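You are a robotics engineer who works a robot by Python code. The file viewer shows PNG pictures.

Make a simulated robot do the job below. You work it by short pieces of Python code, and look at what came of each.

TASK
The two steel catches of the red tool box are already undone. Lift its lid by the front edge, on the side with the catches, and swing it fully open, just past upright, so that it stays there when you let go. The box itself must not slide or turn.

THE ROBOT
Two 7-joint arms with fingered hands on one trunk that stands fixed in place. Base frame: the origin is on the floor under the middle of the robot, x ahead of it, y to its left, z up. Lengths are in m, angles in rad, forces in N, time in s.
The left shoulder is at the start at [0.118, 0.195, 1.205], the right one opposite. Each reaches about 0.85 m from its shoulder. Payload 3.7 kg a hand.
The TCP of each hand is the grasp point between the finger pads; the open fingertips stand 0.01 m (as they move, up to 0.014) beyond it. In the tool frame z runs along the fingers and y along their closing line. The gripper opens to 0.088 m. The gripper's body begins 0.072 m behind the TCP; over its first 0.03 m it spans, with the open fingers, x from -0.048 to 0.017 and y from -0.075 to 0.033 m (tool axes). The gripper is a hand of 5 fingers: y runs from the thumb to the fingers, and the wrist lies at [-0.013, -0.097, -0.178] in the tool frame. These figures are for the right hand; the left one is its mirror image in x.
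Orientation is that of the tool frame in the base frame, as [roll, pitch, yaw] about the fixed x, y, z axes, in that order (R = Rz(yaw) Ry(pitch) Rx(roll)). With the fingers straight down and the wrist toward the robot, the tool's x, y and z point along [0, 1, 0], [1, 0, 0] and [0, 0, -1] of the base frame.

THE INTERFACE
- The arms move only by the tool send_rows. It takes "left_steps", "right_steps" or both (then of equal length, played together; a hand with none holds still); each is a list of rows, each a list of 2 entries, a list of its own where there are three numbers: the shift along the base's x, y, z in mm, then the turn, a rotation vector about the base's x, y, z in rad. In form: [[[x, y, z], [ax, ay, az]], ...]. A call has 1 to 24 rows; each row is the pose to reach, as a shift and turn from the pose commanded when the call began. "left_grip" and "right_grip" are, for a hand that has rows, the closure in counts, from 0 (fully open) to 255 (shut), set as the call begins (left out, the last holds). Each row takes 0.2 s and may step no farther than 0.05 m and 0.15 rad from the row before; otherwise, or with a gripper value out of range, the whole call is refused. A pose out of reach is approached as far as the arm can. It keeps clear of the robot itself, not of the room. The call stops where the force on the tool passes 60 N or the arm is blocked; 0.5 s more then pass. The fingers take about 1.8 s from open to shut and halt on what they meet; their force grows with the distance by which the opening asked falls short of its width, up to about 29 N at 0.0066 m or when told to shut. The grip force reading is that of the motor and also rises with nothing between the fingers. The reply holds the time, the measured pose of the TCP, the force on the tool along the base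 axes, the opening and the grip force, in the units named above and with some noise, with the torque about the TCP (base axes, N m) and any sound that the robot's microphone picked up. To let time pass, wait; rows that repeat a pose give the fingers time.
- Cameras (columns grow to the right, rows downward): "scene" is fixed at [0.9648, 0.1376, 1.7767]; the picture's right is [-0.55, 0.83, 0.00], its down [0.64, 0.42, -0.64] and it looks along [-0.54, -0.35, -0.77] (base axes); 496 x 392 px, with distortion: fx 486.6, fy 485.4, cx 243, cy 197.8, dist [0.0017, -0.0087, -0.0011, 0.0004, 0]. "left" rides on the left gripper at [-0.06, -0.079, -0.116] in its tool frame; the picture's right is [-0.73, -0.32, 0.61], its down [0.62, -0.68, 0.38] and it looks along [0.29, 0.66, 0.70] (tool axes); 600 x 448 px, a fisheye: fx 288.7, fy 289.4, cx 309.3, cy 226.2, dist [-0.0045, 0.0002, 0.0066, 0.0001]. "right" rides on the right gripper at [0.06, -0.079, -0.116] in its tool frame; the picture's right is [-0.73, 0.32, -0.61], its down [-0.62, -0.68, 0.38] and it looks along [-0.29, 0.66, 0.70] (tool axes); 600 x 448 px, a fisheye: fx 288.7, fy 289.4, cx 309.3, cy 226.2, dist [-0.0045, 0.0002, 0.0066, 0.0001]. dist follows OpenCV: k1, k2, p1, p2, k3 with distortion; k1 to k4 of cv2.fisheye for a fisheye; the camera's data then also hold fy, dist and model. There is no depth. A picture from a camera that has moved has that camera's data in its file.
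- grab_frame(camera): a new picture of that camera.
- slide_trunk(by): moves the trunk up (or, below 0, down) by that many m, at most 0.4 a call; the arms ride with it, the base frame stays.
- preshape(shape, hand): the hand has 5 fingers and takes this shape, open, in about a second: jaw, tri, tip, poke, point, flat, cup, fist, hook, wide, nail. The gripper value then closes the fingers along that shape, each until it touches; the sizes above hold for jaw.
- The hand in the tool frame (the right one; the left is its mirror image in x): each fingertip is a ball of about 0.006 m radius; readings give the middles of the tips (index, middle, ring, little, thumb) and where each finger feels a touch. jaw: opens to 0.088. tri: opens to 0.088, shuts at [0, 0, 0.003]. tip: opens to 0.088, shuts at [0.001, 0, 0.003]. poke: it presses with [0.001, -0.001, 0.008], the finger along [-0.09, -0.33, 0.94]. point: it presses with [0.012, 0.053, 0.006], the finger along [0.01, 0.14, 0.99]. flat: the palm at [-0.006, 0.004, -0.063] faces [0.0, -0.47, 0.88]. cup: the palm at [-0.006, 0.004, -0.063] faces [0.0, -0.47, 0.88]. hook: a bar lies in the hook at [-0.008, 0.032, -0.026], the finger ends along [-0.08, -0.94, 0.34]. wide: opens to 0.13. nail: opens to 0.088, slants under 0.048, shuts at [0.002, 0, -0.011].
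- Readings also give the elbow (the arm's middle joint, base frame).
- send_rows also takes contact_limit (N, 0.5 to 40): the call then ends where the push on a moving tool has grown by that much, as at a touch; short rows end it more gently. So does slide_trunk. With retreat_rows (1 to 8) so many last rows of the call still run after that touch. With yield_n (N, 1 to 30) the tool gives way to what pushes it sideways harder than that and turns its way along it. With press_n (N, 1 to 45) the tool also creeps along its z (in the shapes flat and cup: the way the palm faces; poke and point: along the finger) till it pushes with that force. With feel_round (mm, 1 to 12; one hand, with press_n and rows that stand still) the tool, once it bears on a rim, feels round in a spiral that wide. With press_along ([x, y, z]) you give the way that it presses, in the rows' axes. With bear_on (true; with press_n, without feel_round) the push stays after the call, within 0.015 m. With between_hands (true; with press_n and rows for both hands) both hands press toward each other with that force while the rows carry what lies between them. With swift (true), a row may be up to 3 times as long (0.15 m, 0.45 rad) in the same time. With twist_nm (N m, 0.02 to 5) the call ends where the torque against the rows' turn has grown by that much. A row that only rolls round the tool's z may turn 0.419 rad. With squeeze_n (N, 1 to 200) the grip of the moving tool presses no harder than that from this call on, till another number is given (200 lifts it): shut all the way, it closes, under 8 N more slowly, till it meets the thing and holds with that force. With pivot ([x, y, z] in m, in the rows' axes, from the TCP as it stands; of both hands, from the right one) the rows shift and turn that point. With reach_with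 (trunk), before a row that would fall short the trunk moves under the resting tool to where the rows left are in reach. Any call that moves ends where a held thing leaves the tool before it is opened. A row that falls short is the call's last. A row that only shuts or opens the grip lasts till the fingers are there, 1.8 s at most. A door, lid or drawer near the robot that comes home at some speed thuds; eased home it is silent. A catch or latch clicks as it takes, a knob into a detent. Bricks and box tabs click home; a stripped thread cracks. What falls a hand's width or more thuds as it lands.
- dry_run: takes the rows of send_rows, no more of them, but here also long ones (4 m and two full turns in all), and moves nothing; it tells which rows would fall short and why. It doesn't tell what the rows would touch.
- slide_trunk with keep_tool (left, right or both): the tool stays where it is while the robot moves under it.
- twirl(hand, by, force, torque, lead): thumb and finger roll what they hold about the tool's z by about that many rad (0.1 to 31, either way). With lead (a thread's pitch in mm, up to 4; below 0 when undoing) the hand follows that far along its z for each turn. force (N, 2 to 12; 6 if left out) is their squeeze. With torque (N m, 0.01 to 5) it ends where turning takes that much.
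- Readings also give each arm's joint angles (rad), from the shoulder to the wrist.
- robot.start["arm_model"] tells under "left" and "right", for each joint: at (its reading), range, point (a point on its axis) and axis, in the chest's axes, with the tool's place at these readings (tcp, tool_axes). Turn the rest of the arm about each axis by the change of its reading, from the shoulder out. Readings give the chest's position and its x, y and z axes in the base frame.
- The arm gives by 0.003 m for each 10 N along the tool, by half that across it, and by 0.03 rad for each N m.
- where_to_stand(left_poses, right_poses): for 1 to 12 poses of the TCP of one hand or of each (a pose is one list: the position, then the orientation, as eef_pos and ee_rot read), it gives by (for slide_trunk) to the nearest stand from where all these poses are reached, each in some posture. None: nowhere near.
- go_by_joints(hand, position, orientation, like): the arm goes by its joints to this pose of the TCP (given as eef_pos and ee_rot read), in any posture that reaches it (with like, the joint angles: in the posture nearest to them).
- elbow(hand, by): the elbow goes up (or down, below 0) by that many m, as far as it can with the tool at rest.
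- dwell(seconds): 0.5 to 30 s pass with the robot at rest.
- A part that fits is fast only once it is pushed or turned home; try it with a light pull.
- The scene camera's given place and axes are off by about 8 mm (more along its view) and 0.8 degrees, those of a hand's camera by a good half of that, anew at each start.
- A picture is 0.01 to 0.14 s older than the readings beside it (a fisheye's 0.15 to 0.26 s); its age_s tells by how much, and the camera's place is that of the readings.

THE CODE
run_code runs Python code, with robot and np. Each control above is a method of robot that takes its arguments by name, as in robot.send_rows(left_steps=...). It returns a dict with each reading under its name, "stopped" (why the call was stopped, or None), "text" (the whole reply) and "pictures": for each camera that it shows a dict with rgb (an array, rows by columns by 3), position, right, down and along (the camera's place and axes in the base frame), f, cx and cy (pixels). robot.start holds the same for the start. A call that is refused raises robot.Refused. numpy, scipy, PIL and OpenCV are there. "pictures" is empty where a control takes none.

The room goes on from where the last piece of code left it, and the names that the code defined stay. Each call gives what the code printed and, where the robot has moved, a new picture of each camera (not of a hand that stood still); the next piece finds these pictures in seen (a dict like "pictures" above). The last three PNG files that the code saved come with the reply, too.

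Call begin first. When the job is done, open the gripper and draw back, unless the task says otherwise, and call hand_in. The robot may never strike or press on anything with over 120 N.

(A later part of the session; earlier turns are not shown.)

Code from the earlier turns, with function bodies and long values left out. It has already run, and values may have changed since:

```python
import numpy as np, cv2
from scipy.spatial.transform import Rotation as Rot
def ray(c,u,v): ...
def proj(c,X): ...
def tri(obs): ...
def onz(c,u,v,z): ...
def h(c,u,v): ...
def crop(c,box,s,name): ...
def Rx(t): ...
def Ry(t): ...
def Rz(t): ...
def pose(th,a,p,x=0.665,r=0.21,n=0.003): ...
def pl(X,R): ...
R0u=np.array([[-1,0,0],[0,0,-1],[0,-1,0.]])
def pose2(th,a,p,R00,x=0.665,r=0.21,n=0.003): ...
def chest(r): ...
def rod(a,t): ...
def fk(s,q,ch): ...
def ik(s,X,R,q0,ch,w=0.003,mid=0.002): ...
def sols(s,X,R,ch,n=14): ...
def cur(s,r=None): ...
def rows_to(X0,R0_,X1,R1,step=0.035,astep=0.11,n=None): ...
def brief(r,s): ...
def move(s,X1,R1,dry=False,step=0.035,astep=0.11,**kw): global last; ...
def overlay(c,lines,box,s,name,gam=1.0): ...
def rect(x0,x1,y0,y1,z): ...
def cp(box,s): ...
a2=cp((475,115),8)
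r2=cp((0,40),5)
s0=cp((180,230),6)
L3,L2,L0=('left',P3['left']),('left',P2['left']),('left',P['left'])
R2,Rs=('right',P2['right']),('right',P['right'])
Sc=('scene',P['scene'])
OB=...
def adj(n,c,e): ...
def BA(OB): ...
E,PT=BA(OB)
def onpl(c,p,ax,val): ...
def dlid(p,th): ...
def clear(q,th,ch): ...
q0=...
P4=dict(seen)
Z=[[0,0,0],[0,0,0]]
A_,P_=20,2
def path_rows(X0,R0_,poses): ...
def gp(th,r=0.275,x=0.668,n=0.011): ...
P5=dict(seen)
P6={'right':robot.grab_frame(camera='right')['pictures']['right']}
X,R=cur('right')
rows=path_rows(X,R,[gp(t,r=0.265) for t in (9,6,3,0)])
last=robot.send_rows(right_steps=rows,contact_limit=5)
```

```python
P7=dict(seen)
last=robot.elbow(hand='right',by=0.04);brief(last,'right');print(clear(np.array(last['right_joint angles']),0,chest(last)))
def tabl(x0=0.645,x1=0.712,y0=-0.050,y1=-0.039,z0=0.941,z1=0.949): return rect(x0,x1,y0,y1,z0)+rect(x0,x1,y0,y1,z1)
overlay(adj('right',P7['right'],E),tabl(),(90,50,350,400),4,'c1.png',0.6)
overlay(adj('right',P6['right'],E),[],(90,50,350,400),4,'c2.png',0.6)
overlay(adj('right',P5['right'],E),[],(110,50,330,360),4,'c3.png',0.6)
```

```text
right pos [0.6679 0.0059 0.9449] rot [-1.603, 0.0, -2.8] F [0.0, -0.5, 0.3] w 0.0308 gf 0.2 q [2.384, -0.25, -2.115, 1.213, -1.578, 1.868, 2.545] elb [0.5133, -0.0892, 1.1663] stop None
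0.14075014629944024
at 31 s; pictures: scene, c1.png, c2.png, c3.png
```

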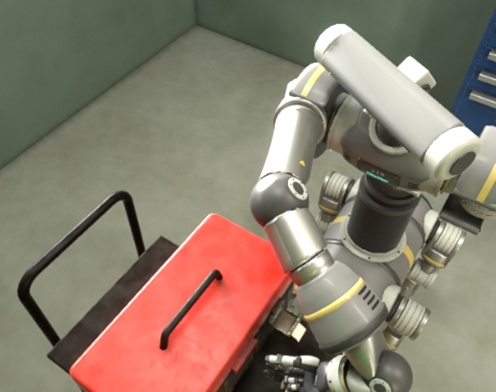

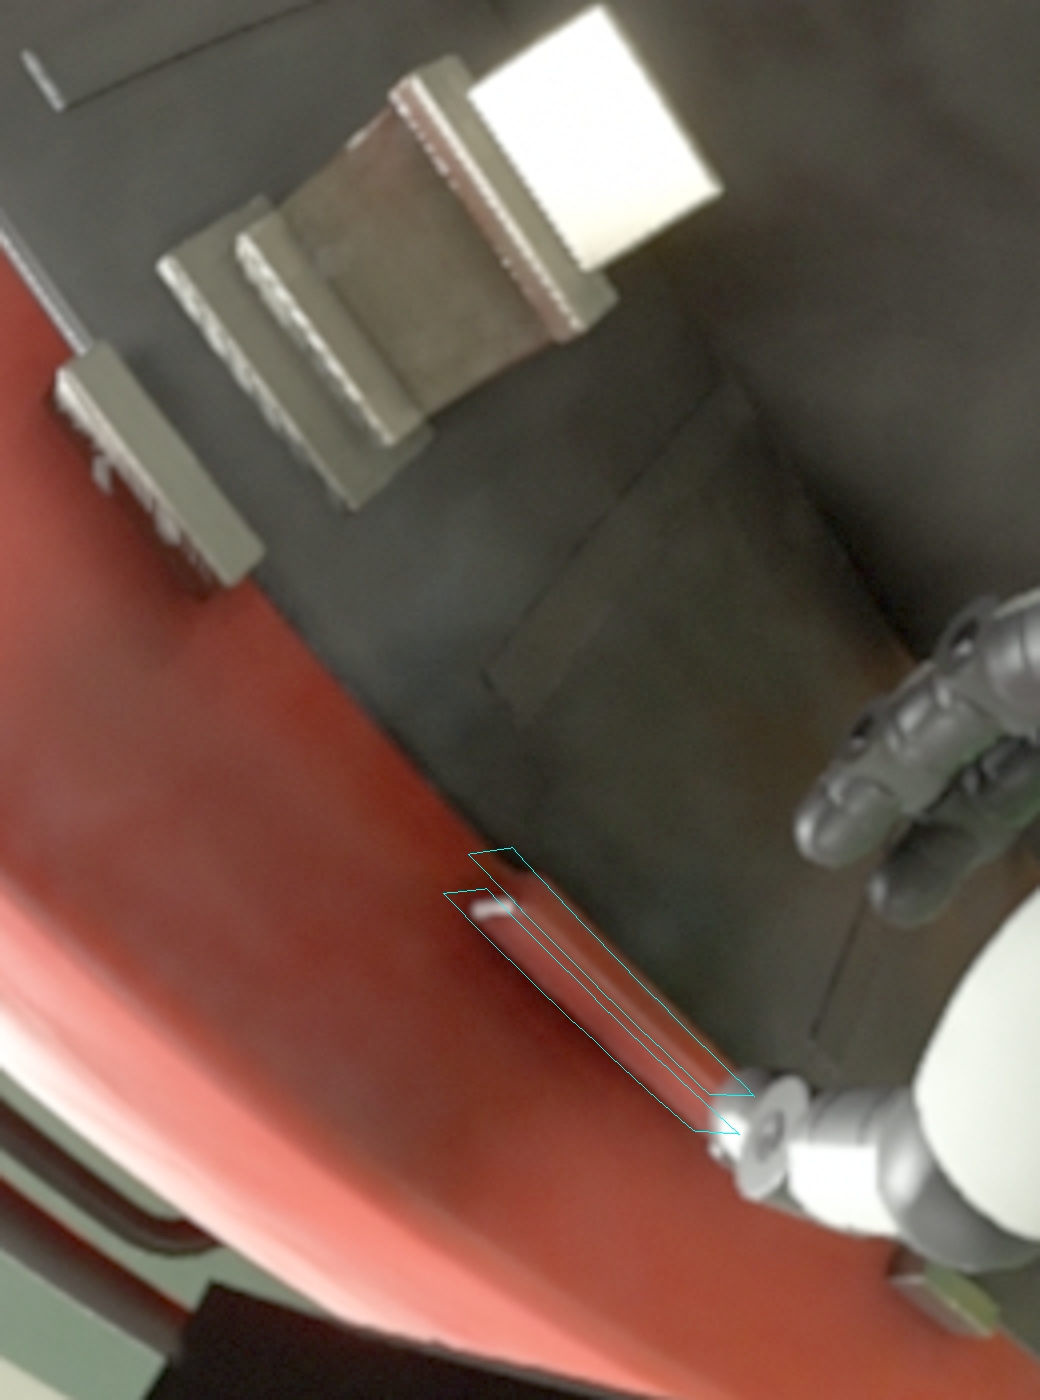

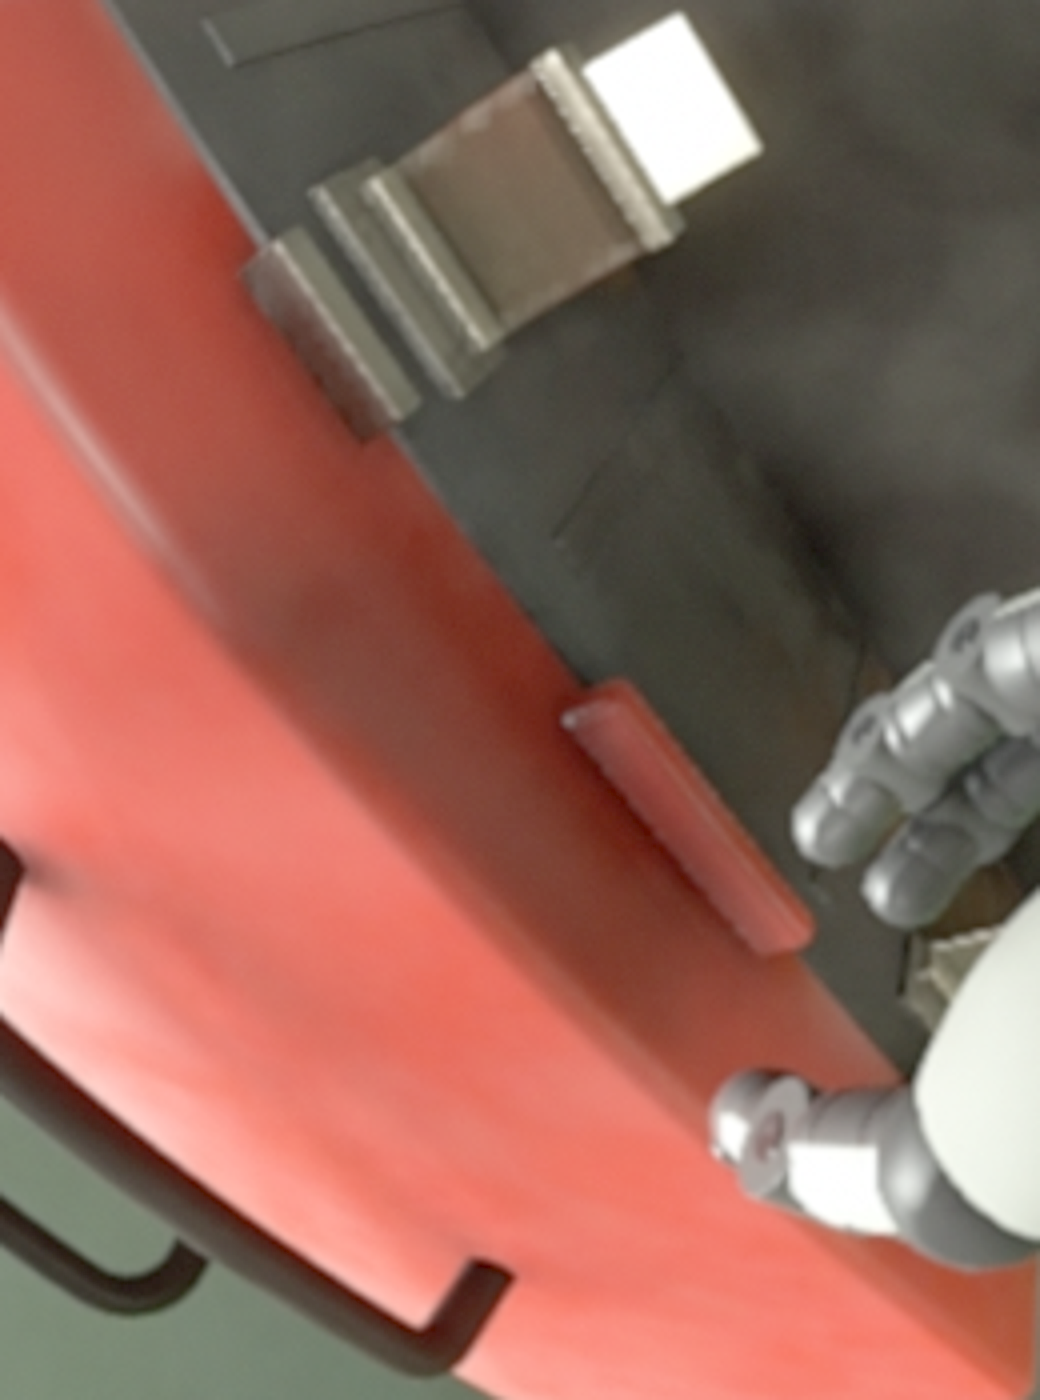

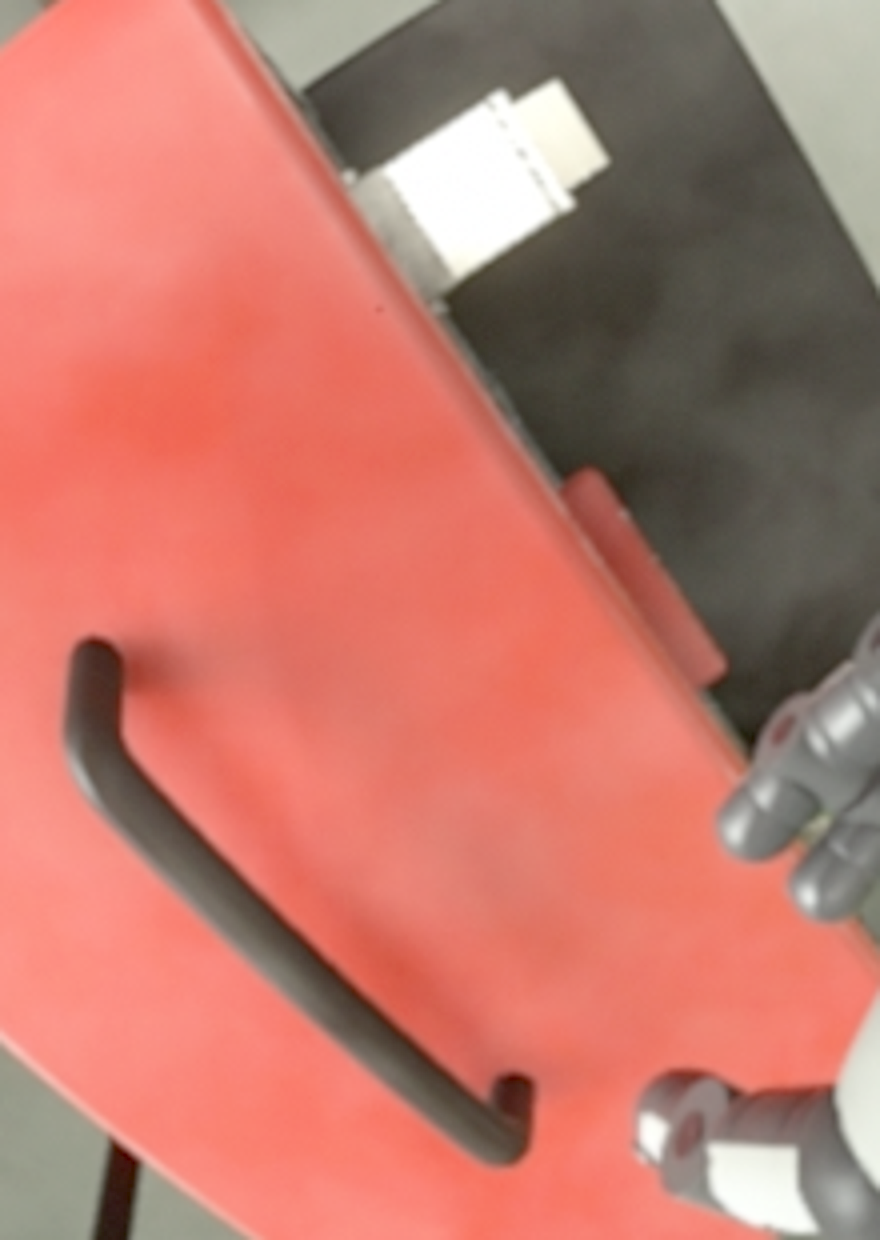

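```python
c7=cp((90,50),4);c5=cp((110,50),4)
R7,R6,R5=('right',P7['right']),('right',P6['right']),('right',P5['right'])
OB['T1']+=[(R7,c7(470,908)),(R6,c7(563,718)),(R5,c5(560,485))]
OB['T3']+=[(R7,c7(515,905)),(R6,c7(612,698)),(R5,c5(592,468))]
OB['T2']+=[(R6,c7(765,955)),(R5,c5(702,690))]
OB['T4']+=[(R6,c7(805,940)),(R5,c5(728,670))]
OB['K1']+=[(R7,c7(205,597)),(R6,c7(362,441))]
OB['K2']+=[(R7,c7(230,586)),(R6,c7(400,420))]
OB['C2']+=[(R7,c7(724,188)),(R6,c7(765,149)),(R5,c5(611,160))]
OB['C3']=[(R7,c7(602,3)),(R6,c7(680,10)),(R5,c5(557,77)),(L2,a2(503,1103)),(Sc,s0(758,597))]
OB['C1']+=[(R7,c7(590,320)),(R6,c7(668,240)),(R5,c5(570,207))]
OB['hf']+=[(R6,c7(492,1272)),(R5,c5(513,1092)),(('right',P4['right']),(251,255))]
OB['hn']+=[(R5,c5(97,660)),(('right',P4['right']),(191.5,174))]
E,PT=BA(OB)
for k in PT: print(k,PT[k])
X,R=cur('right');c=adj(*R7,E)
tips=np.array(last['right_fingertips'])@R.T+X
print(tips,(proj(c,tips)+.5-[90,50])*4)
c6=adj(*R6,E);c7_=adj(*R7,E);yw=PT['T1'][1]
print('lid bottom',onpl(c7_,c7(400,750),1,yw),onpl(c7_,c7(20,265),1,yw),onpl(c6,c7(500,590),1,yw),onpl(c6,c7(850,1015),1,yw),'tab bottom',onpl(c7_,c7(620,958),1,PT['T3'][1]))
yb=PT['hn'][1]+PT['hf'][1]-yw;cr=adj(*R2,E)
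print('yb',yb,'hinge',onpl(cr,r2(85,850),1,yb-.001),onpl(cr,r2(583,546),1,yb-.001),'lid edge',onpl(cr,r2(400,635),1,yb))
```

```text
rms 0.6653917998951222
[[ 0.0036  0.0057 -0.0077  0.0021  0.0004 -0.0199]
 [ 0.0018 -0.0049 -0.0009 -0.0035  0.0081  0.0077]
 [-0.0008 -0.0003  0.0053 -0.0026  0.0044 -0.0037]]
T1 [ 0.6458 -0.0477  0.9488]
T2 [ 0.7121 -0.0465  0.9518]
T3 [ 0.6462 -0.0376  0.9483]
T4 [ 0.7139 -0.0379  0.949 ]
K1 [ 0.5856 -0.0495  0.9454]
K2 [ 0.5861 -0.0395  0.9467]
C1 [ 0.5883 -0.0018  0.9032]
C2 [0.5832 0.0172 0.8889]
hf [ 0.7598 -0.1524  0.9956]
hn [ 0.5995 -0.1516  0.9947]
cFR [ 0.8568 -0.4007  0.8113]
cFL [0.8604 0.0987 0.8051]
C3 [0.5532 0.0168 0.8891]
[[0.6611 0.0005 0.9232]
 [0.6759 0.0063 0.9239]
 [0.6722 0.0564 0.952 ]
 [0.6792 0.0651 0.9533]
 [0.6684 0.003  0.9677]] [[ 832.3383  817.8643]
 [ 913.7597  884.3735]
 [1215.3053 1010.7676]
 [1304.9896 1047.6473]
 [ 764.2928 1119.1837]]
lid bottom [ 0.6219 -0.0477  0.9384] [ 0.5333 -0.0477  0.9383] [ 0.6215 -0.0477  0.9426] [ 0.7486 -0.0477  0.9404] tab bottom [ 0.6674 -0.0376  0.9411]
yb -0.25630532587439203 hinge [ 0.5488 -0.2573  0.9371] [ 0.7767 -0.2573  0.9361] lid edge [ 0.6712 -0.2563  0.9403]
at 31 s; pictures: none, as the robot has not moved
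```

```python
def feel(r,s='right'):
    print([l for l in r['text'].split('\n') if l.startswith(s) and ('touch' in l or 'feel' in l or 'mean' in l or 'torque' in l) or 'sound' in l or 'stop' in l or 'hear' in l])
Xg,Rg=gp(0)
move('right',[0.675,-0.024,0.945],Rg,step=0.01,right_grip=185,contact_limit=3)
r=robot.dwell(seconds=1.0);print(r['text']);last=r
F0=np.array(r['right_wrist_force'])
```

```text
right pos [ 0.6756 -0.0246  0.9436] rot [-1.607, 0.0, -2.792] F [0.6, 0.7, 0.4] w 0.0229 gf 0.1 q [2.344, -0.131, -2.042, 1.307, -1.696, 1.911, 2.545] elb [0.5273, -0.1255, 1.1552] stop None
clock: 33.4
left_eef_pos: [0.6198, 0.4192, 1.1428]
left_ee_rot: [2.79, -0.001, 1.472]
left_wrist_force: [-0.7, 0.3, -0.5]
left_mean force: [-0.1, -0.1, -0.03]
left_wrist_torque: [-0.01, -0.02, -0.01]
left_width: 0.0876
left_gripper_force: 0.1
left_shape: jaw
left_fingertips: [[-0.005, 0.0489, 0.0016], [0.0095, 0.0498, 0.0025], [0.023, 0.0493, 0.0003], [0.0358, 0.0477, -0.0158], [-0.0004, -0.0504, 0.0016]]
left_joint angles: [1.859, 1.614, -0.744, 1.965, -1.621, 1.129, -2.831]
left_elbow: [0.2152, 0.5273, 1.1187]
right_eef_pos: [0.6754, -0.0243, 0.9438]
right_ee_rot: [-1.605, 0.0, -2.792]
right_wrist_force: [-0.7, 0.9, 0.3]
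right_mean force: [0.35, -0.12, 0.11]
right_wrist_torque: [0.01, -0.03, -0.02]
right_width: 0.0229
right_gripper_force: 0.0
right_shape: tri
right_fingertips: [[0.0074, 0.0178, 0.0026], [-0.0066, 0.0174, 0.0033], [-0.021, -0.0056, -0.0463], [-0.031, -0.007, -0.0522], [-0.0005, -0.0185, 0.0018]]
right_joint angles: [2.344, -0.131, -2.044, 1.306, -1.695, 1.911, 2.545]
right_elbow: [0.5259, -0.1257, 1.1585]
trunk travel left (down, up): [-0.125, 0.29]
chest position: [0.1868, -0.0002, 1.1097]
chest axes: [[0.852, 0.0, -0.5235], [0.0, 1.0, 0.0], [0.5235, 0.0, 0.852]]
at 33 s; pictures: scene, right
```

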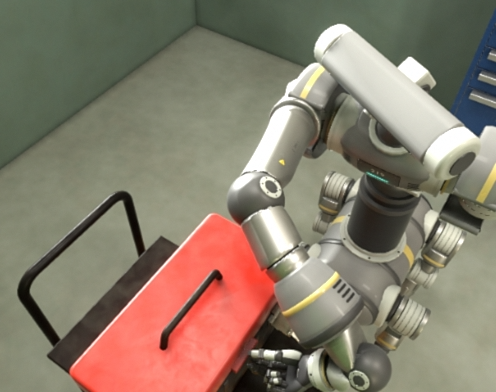

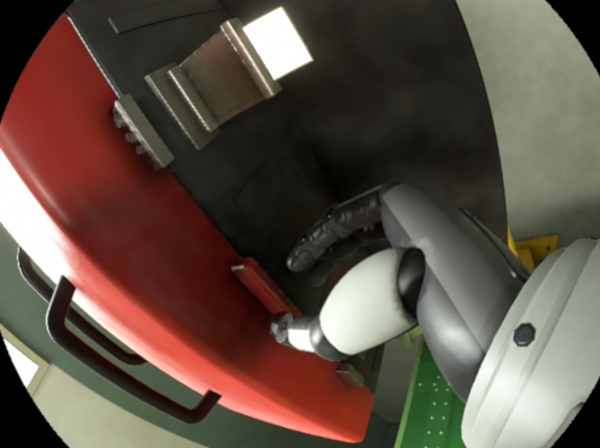

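```python
rows=[[[0,-1.0*i,0],[0,0,0]] for i in range(1,21)]
last=robot.send_rows(right_steps=rows,contact_limit=2.0);brief(last,'right');feel(last)
last=robot.dwell(seconds=1.0);brief(last,'right');feel(last)
X,R=cur('right');print(np.array(last['right_fingertips'])@R.T+X)
g=robot.grab_frame(camera='right')['pictures']['right'];overlay(g,[],(200,200,400,400),5,'c1.png',0.55)
```

```text
right pos [ 0.6745 -0.0336  0.9436] rot [-1.605, 0.001, -2.792] F [-0.3, 1.2, 0.0] w 0.0229 gf 0.1 q [2.276, -0.066, -1.939, 1.344, -1.812, 1.997, 2.536] elb [0.5307, -0.1463, 1.137] stop stopped in row 12 (right hand): the force on the tool changed by as much as was asked; the commanded pose now lies on the row's line, as far along as the tool got
['right_wrist_torque: [-0.02, 0.01, -0.02]', 'right_touch: [[0.0116, 0.0193, 0.0091], -, -, -, -]', "stopped in row 12 (right hand): the force on the tool changed by as much as was asked; the commanded pose now lies on the row's line, as far along as the tool got"]
right pos [ 0.6744 -0.0335  0.9435] rot [-1.605, 0.0, -2.79] F [0.5, 0.0, -0.3] w 0.0229 gf 0.0 q [2.276, -0.068, -1.939, 1.344, -1.812, 1.997, 2.536] elb [0.5307, -0.1463, 1.137] stop None
['right_mean force: [0.18, 0.7, 0.02]', 'right_wrist_torque: [0.01, -0.01, 0.03]', 'right_touch: [[0.0116, 0.019, 0.0096], -, -, -, -]']
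[[ 0.6681 -0.0379  0.9256]
 [ 0.6815 -0.0338  0.926 ]
 [ 0.6782  0.017   0.9507]
 [ 0.6856  0.0259  0.9523]
 [ 0.6757 -0.0356  0.9619]]
at 37 s; pictures: scene, right, c1.png
```

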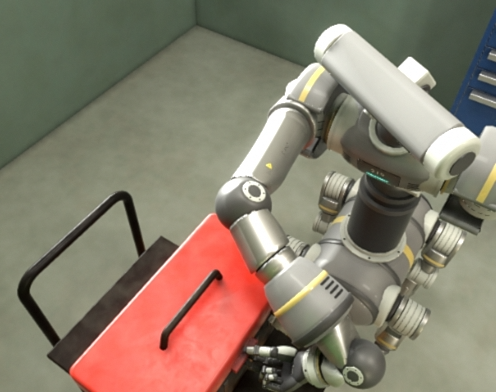

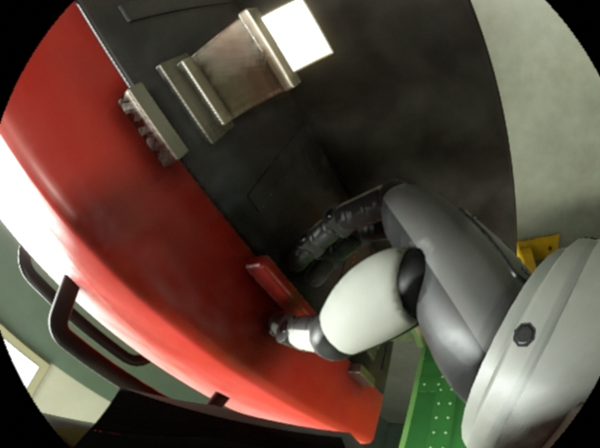

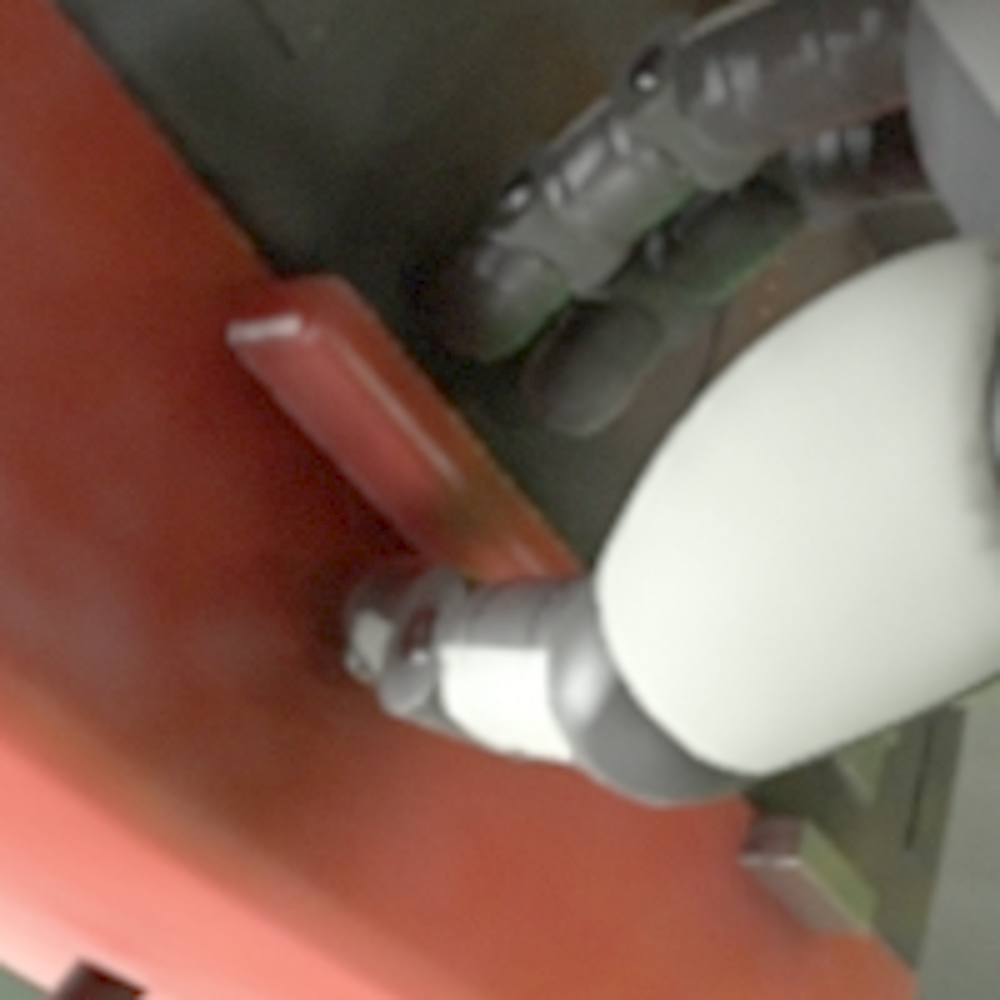

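```python
X,R=cur('right')
move('right',X+[0,0.03,0],R,step=0.01)
H=np.array([0,-0.2565,0.938]);CH=chest(last)
for a in (5,10,15,20):
  for p in (16,20):
    q=np.array(last['right_joint angles']); es=[]
    for th in range(0,116,5):
        q,e,mg=ik('right',*pose2(th,a,p,R0u,x=0.675,r=0.211,n=0.029),q,CH)
        if th==0:q0=q.copy()
        es.append((round(e*1000),round(mg,2),round(clear(q,th,CH),2)))
    es=np.array(es);print(a,p,q0.round(2),q.round(2),'err',es[:,0].max(),'marg',es[:,1].min(),'clear',es[:,2].min())
X,R=cur('right')
for a,p in ((10,18),(15,18)):
    rows=path_rows(X,R,[pose2(th,a,p,R0u,x=0.675,r=0.211,n=0.029) for th in range(0,116,5)])
    print(robot.dry_run(right_steps=rows)['text'][:300])
```

```text
right pos [ 0.6755 -0.0027  0.9425] rot [-1.606, 0.0, -2.789] F [0.8, -0.6, 0.1] w 0.0229 gf 0.1 q [2.255, -0.162, -1.932, 1.223, -1.81, 2.005, 2.506] elb [0.5305, -0.1121, 1.129] stop None
5 16 [ 2.34  0.01 -1.86  1.24 -1.57  1.94  2.63] [ 2.12  1.06 -1.21  0.89 -0.4   1.77  1.74] err 0.0 marg 0.06 clear 0.1
5 20 [ 2.34  0.04 -1.83  1.27 -1.56  1.91  2.63] [ 2.08  1.06 -1.18  0.88 -0.34  1.77  1.73] err 0.0 marg 0.09 clear 0.1
10 16 [ 2.34  0.03 -1.86  1.31 -1.6   1.92  2.59] [ 2.08  1.11 -1.15  0.98 -0.41  1.69  1.69] err 0.0 marg 0.09 clear 0.11
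10 20 [ 2.34  0.06 -1.83  1.33 -1.59  1.89  2.59] [ 2.04  1.11 -1.13  0.96 -0.35  1.7   1.67] err 0.0 marg 0.11 clear 0.11
15 16 [ 2.35  0.05 -1.86  1.37 -1.63  1.9   2.55] [ 2.03  1.16 -1.1   1.06 -0.42  1.62  1.64] err 0.0 marg 0.11 clear 0.12
15 20 [ 2.35  0.08 -1.82  1.39 -1.62  1.87  2.55] [ 1.99  1.15 -1.08  1.03 -0.35  1.63  1.62] err 0.0 marg 0.13 clear 0.11
20 16 [ 2.36  0.07 -1.85  1.44 -1.67  1.88  2.51] [ 1.98  1.2  -1.05  1.13 -0.42  1.54  1.58] err 0.0 marg 0.13 clear 0.12
20 20 [ 2.35  0.1  -1.82  1.45 -1.65  1.85  2.5 ] [ 1.94  1.19 -1.03  1.1  -0.35  1.56  1.55] err 0.0 marg 0.16 clear 0.12
every row is in reach
right fingertips at the last pose, as now bent (base frame): [[0.667, -0.357, 1.127], [0.681, -0.358, 1.129], [0.688, -0.41, 1.151], [0.697, -0.415, 1.156], [0.676, -0.385, 1.103]]
every row is in reach
right fingertips at the last pose, as now bent (base frame): [[0.667, -0.357, 1.127], [0.681, -0.358, 1.13], [0.684, -0.41, 1.151], [0.692, -0.416, 1.157], [0.677, -0.385, 1.103]]
at 38 s; pictures: scene, right
```

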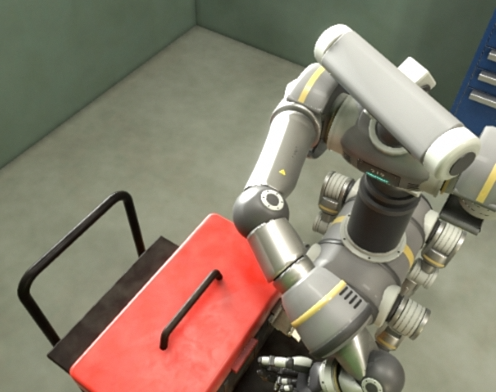

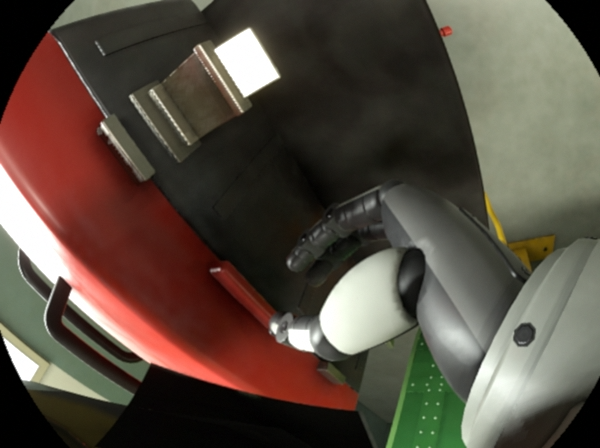

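```python
A_,P_=10,18
Rg=gp(0)[1]
move('right',[0.678,-0.005,0.967],Rg,step=0.01,astep=0.05,contact_limit=4)
last=robot.send_rows(right_steps=[Z],right_grip=52)
last=robot.elbow(hand='right',by=0.03);brief(last,'right')
last=robot.dwell(seconds=1.0);feel(last)
X,R=cur('right');print(np.array(last['right_fingertips']));print(np.array(last['right_fingertips'])@R.T+X)
g=robot.grab_frame(camera='right')['pictures']['right']
BL=rect(0.479,0.879,-0.2565,-0.0465,0.994)+rect(0.479,0.879,-0.2565,-0.0465,0.94)+tabl(0.646,0.714,-0.0465,-0.036)
overlay(adj('right',g,E),BL,(100,130,420,448),4,'c1.png',0.55)
```

```text
right pos [ 0.6781 -0.0065  0.9681] rot [-1.884, 0.003, -2.97] F [-0.2, 0.1, -0.2] w 0.0229 gf 0.1 q [2.276, -0.068, -1.756, 1.169, -1.676, 1.977, 2.564] elb [0.5313, -0.1451, 1.1423] stop None
right pos [ 0.6782 -0.0063  0.9681] rot [-1.883, 0.003, -2.97] F [0.3, -0.4, -0.5] w 0.0719 gf 0.0 q [2.365, -0.091, -1.89, 1.171, -1.536, 1.883, 2.569] elb [0.5216, -0.1367, 1.1651] stop None
['right_mean force: [-0.14, 0.28, -0.16]', 'right_wrist_torque: [0.0, 0.0, -0.04]']
[[ 0.0064  0.0411  0.0034]
 [-0.0067  0.0407  0.0024]
 [-0.021  -0.0056 -0.0463]
 [-0.031  -0.007  -0.0522]
 [ 0.0006 -0.0405  0.0035]]
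[[ 0.6702  0.0018  0.9281]
 [ 0.683   0.0048  0.9289]
 [ 0.6914  0.0389  0.9879]
 [ 0.7004  0.0457  0.9911]
 [ 0.68   -0.0221  1.0058]]
at 43 s; pictures: scene, right, c1.png
```

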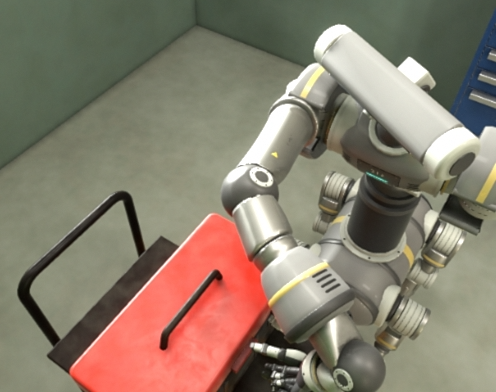

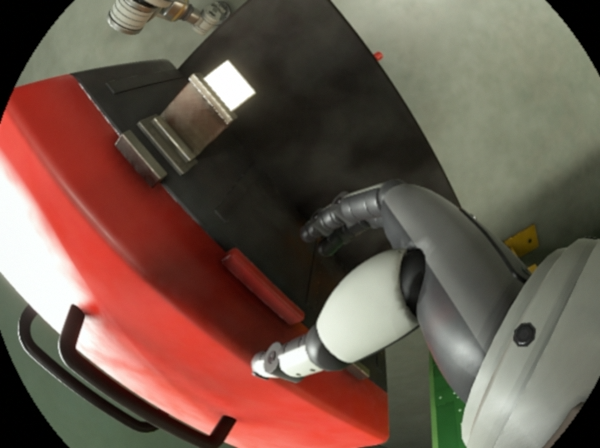

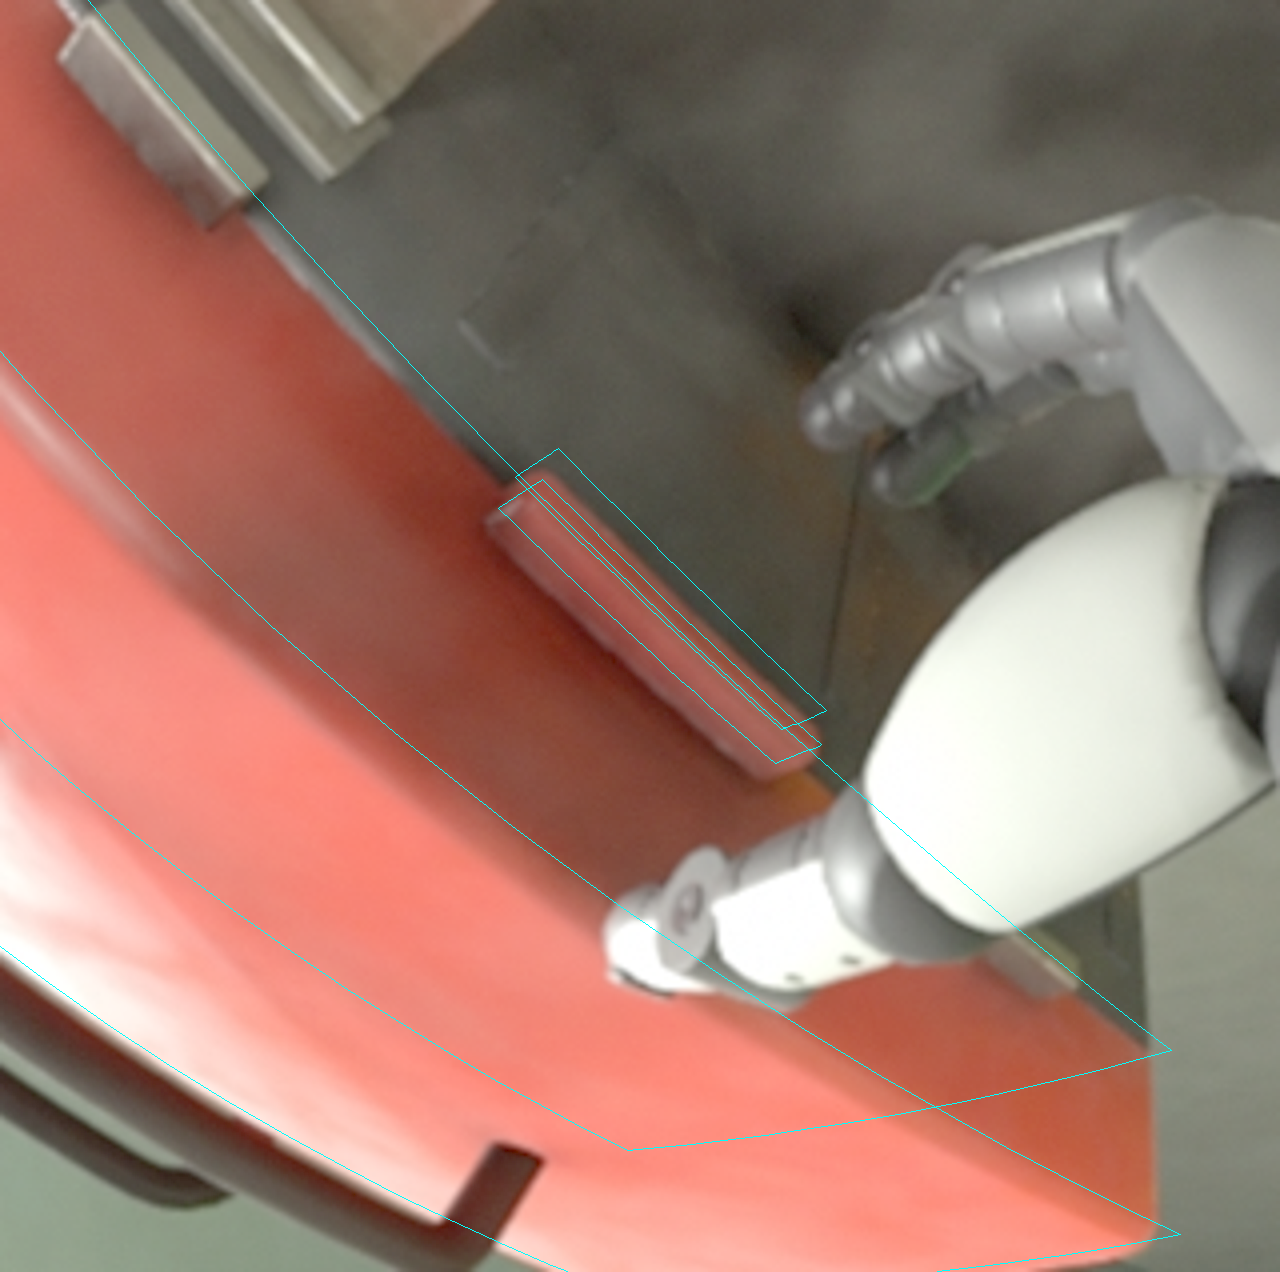

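```python
def tipsW():
    X,R=cur('right');return (np.array(last['right_fingertips'])@R.T+X)[[0,1,4]]
last=robot.send_rows(right_steps=[Z],right_grip=28)
move('right',[0.680,-0.022,0.970],Rg,step=0.004,contact_limit=2.5);print(tipsW())
rows=[[[0,-1.5*i,0],[0,0,0]] for i in range(1,23)]
last=robot.send_rows(right_steps=rows,contact_limit=2.0);brief(last,'right');feel(last)
last=robot.dwell(seconds=1.0);feel(last);print(tipsW())
g=robot.grab_frame(camera='right')['pictures']['right'];overlay(g,[],(200,170,420,420),5,'c1.png',0.55)
```

```text
right pos [ 0.6791 -0.0212  0.9708] rot [-1.89, 0.0, -2.964] F [-1.0, -0.5, -0.7] w 0.0787 gf 0.1 q [2.334, -0.028, -1.827, 1.225, -1.602, 1.92, 2.564] elb [0.53, -0.1561, 1.1613] stop None
[[ 0.6703 -0.0112  0.9274]
 [ 0.6836 -0.0089  0.9265]
 [ 0.6824 -0.0384  1.0121]]
right pos [ 0.6801 -0.0515  0.9705] rot [-1.888, 0.001, -2.966] F [0.0, 0.1, -0.4] w 0.0787 gf 0.0 q [2.414, 0.037, -1.939, 1.318, -1.511, 1.831, 2.571] elb [0.5279, -0.1788, 1.1844] stop stopped in row 22 (right hand): the force on the tool changed by as much as was asked; the commanded pose now lies on the row's line, as far along as the tool got
['right_wrist_torque: [0.04, 0.02, -0.03]', 'right_touch: [[0.0081, 0.0435, 0.0077], -, -, -, -]', "stopped in row 22 (right hand): the force on the tool changed by as much as was asked; the commanded pose now lies on the row's line, as far along as the tool got"]
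['right_mean force: [0.07, 1.37, -0.01]', 'right_wrist_torque: [0.04, 0.0, -0.01]', 'right_touch: [[0.0079, 0.0444, 0.0077], -, -, -, -]']
[[ 0.6712 -0.043   0.9258]
 [ 0.6846 -0.0391  0.9262]
 [ 0.6832 -0.0685  1.0118]]
at 51 s; pictures: scene, right, c1.png
```

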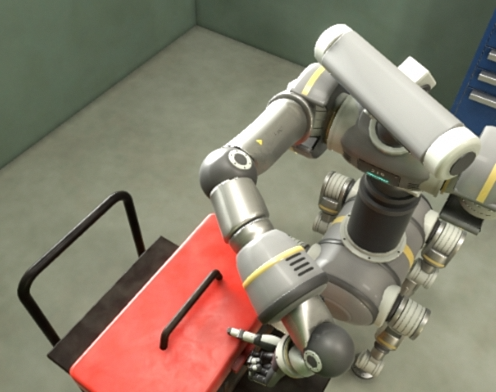

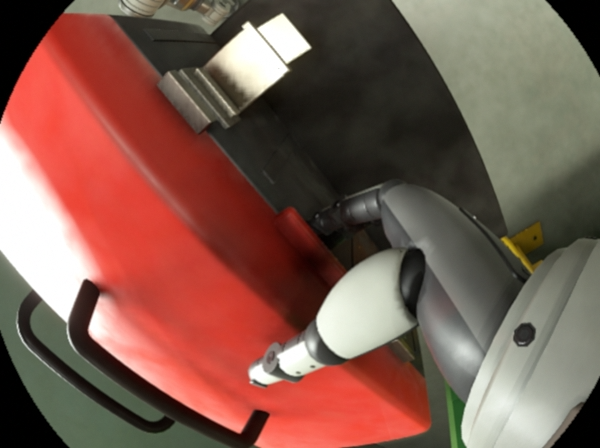

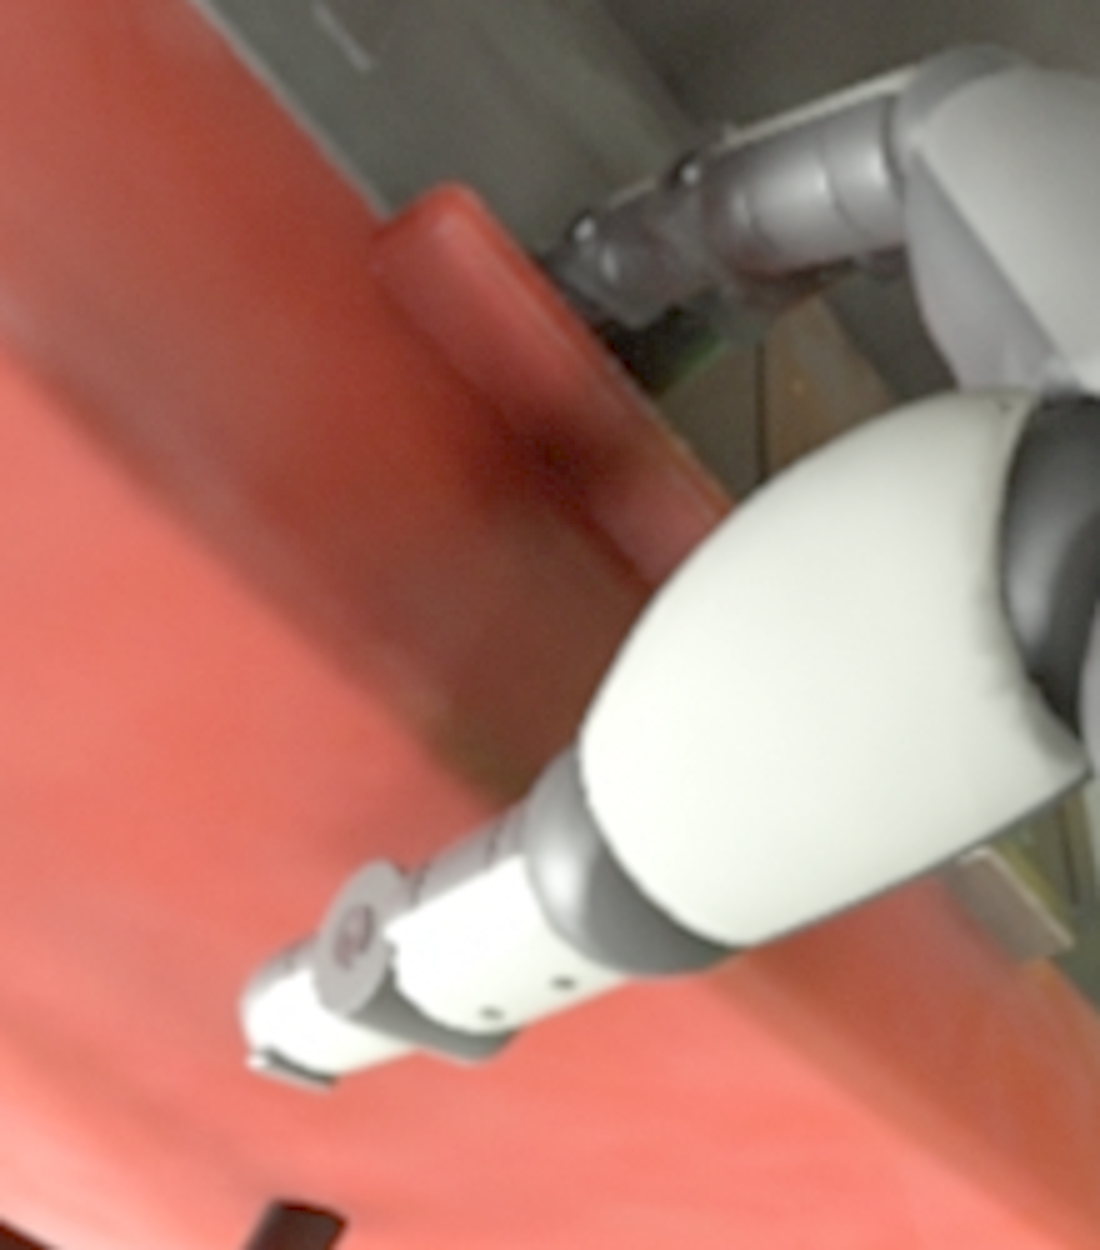

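```python
last=robot.send_rows(right_steps=[[[0,1.5,0],[0,0,0]],[[0,3,0],[0,0,0]]]);brief(last,'right')
for g in (55,72,86):
    last=robot.send_rows(right_steps=[Z],right_grip=g,squeeze_n=7)
    last=robot.dwell(seconds=0.6);print(g,last['right_width'],last['right_gripper_force'],last['right_eef_pos']);feel(last);print(tipsW())
    if np.linalg.norm(last['right_mean force'])>4: break
```

```text
right pos [ 0.68   -0.0492  0.9708] rot [-1.886, 0.001, -2.964] F [-0.3, 0.1, -0.4] w 0.0781 gf 0.1 q [2.412, 0.028, -1.939, 1.307, -1.511, 1.833, 2.569] elb [0.5279, -0.1752, 1.1865] stop None
55 0.067 0.1 [0.6799, -0.0488, 0.9706]
['right_mean force: [-0.27, 0.46, 0.19]', 'right_wrist_torque: [-0.01, -0.05, -0.03]']
[[ 0.6717 -0.0403  0.9309]
 [ 0.6862 -0.0377  0.9322]
 [ 0.6818 -0.0634  1.0083]]
72 0.0643 0.1 [0.6803, -0.0484, 0.9697]
['right_mean force: [0.32, 0.67, -0.04]', 'right_wrist_torque: [0.04, 0.03, -0.01]', 'right_touch: [[0.0094, 0.0382, 0.0087], -, -, -, -]']
[[ 0.6723 -0.0413  0.9316]
 [ 0.6852 -0.0379  0.933 ]
 [ 0.683  -0.0625  1.0063]]
86 0.0601 0.0 [0.6805, -0.0477, 0.9702]
['right_mean force: [-0.32, 1.88, -1.14]', 'right_wrist_torque: [0.11, -0.01, -0.03]', 'right_touch: [[0.0111, 0.0386, 0.0088], -, -, -, -]']
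[[ 0.6713 -0.0414  0.9345]
 [ 0.6855 -0.0387  0.9357]
 [ 0.6832 -0.0623  1.0039]]
at 57 s; pictures: scene, right
```

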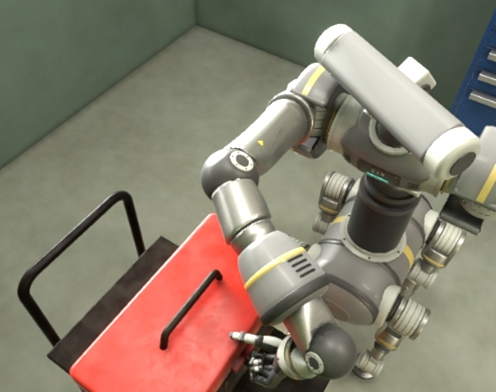

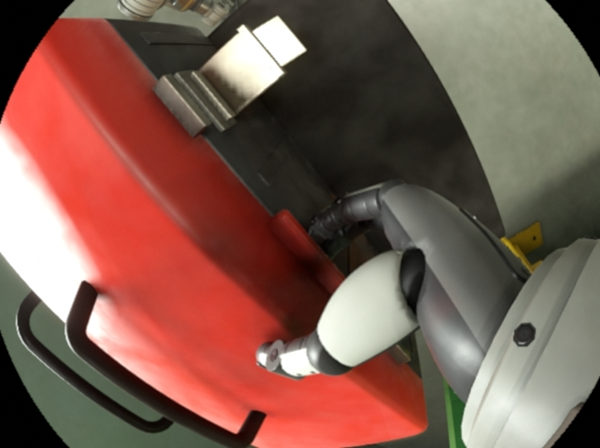

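```python
def touchW():
    X,R=cur('right')
    t=last.get('right_touch')
    if t is None: return None
    return [None if (p is None or isinstance(p,str)) else (np.array(p)@R.T+X).round(4) for p in t]
last=robot.send_rows(right_steps=[[[0,0.5,0],[0,0,0]]],right_grip=100,squeeze_n=8)
last=robot.dwell(seconds=0.6);print(last['right_width'],last['right_gripper_force'],last['right_eef_pos']);feel(last);print(tipsW());print(last.get('right_touch'))
if np.linalg.norm(last['right_mean force'])<5:
    last=robot.send_rows(right_steps=[Z],right_grip=255,squeeze_n=8)
    last=robot.dwell(seconds=0.8);print(last['right_width'],last['right_gripper_force'],last['right_eef_pos']);feel(last);print(tipsW());print(touchW())
g=robot.grab_frame(camera='right')['pictures']['right'];overlay(g,[],(200,170,420,420),5,'c1.png',0.55)
```

```text
0.0539 3.1 [0.6794, -0.0476, 0.9695]
['right_mean force: [0.55, 2.9, 0.01]', 'right_wrist_torque: [0.07, -0.03, -0.08]', 'right_touch: [[0.0098, 0.0354, 0.0074], [-0.0072, 0.0294, 0.0028], -, -, [-0.0001, -0.0275, 0.004]]']
[[ 0.671  -0.0409  0.9368]
 [ 0.685  -0.039   0.9371]
 [ 0.6816 -0.0604  0.9985]]
[[0.0098, 0.0354, 0.0074], [-0.0072, 0.0294, 0.0028], None, None, [-0.0001, -0.0275, 0.004]]
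0.0521 8.4 [0.6795, -0.0474, 0.9695]
['right_mean force: [0.92, 3.22, -0.33]', 'right_wrist_torque: [0.07, -0.05, -0.06]', 'right_touch: [[0.0097, 0.035, 0.0067], [-0.0071, 0.0288, 0.0017], -, -, [0.0006, -0.0271, 0.0036]]']
[[ 0.6712 -0.0407  0.9368]
 [ 0.6847 -0.039   0.938 ]
 [ 0.6815 -0.06    0.9986]]
[array([ 0.6692, -0.0445,  0.9341]), array([ 0.6852, -0.0388,  0.9416]), None, None, array([ 0.6809, -0.0593,  0.9941])]
at 60 s; pictures: scene, right, c1.png
```

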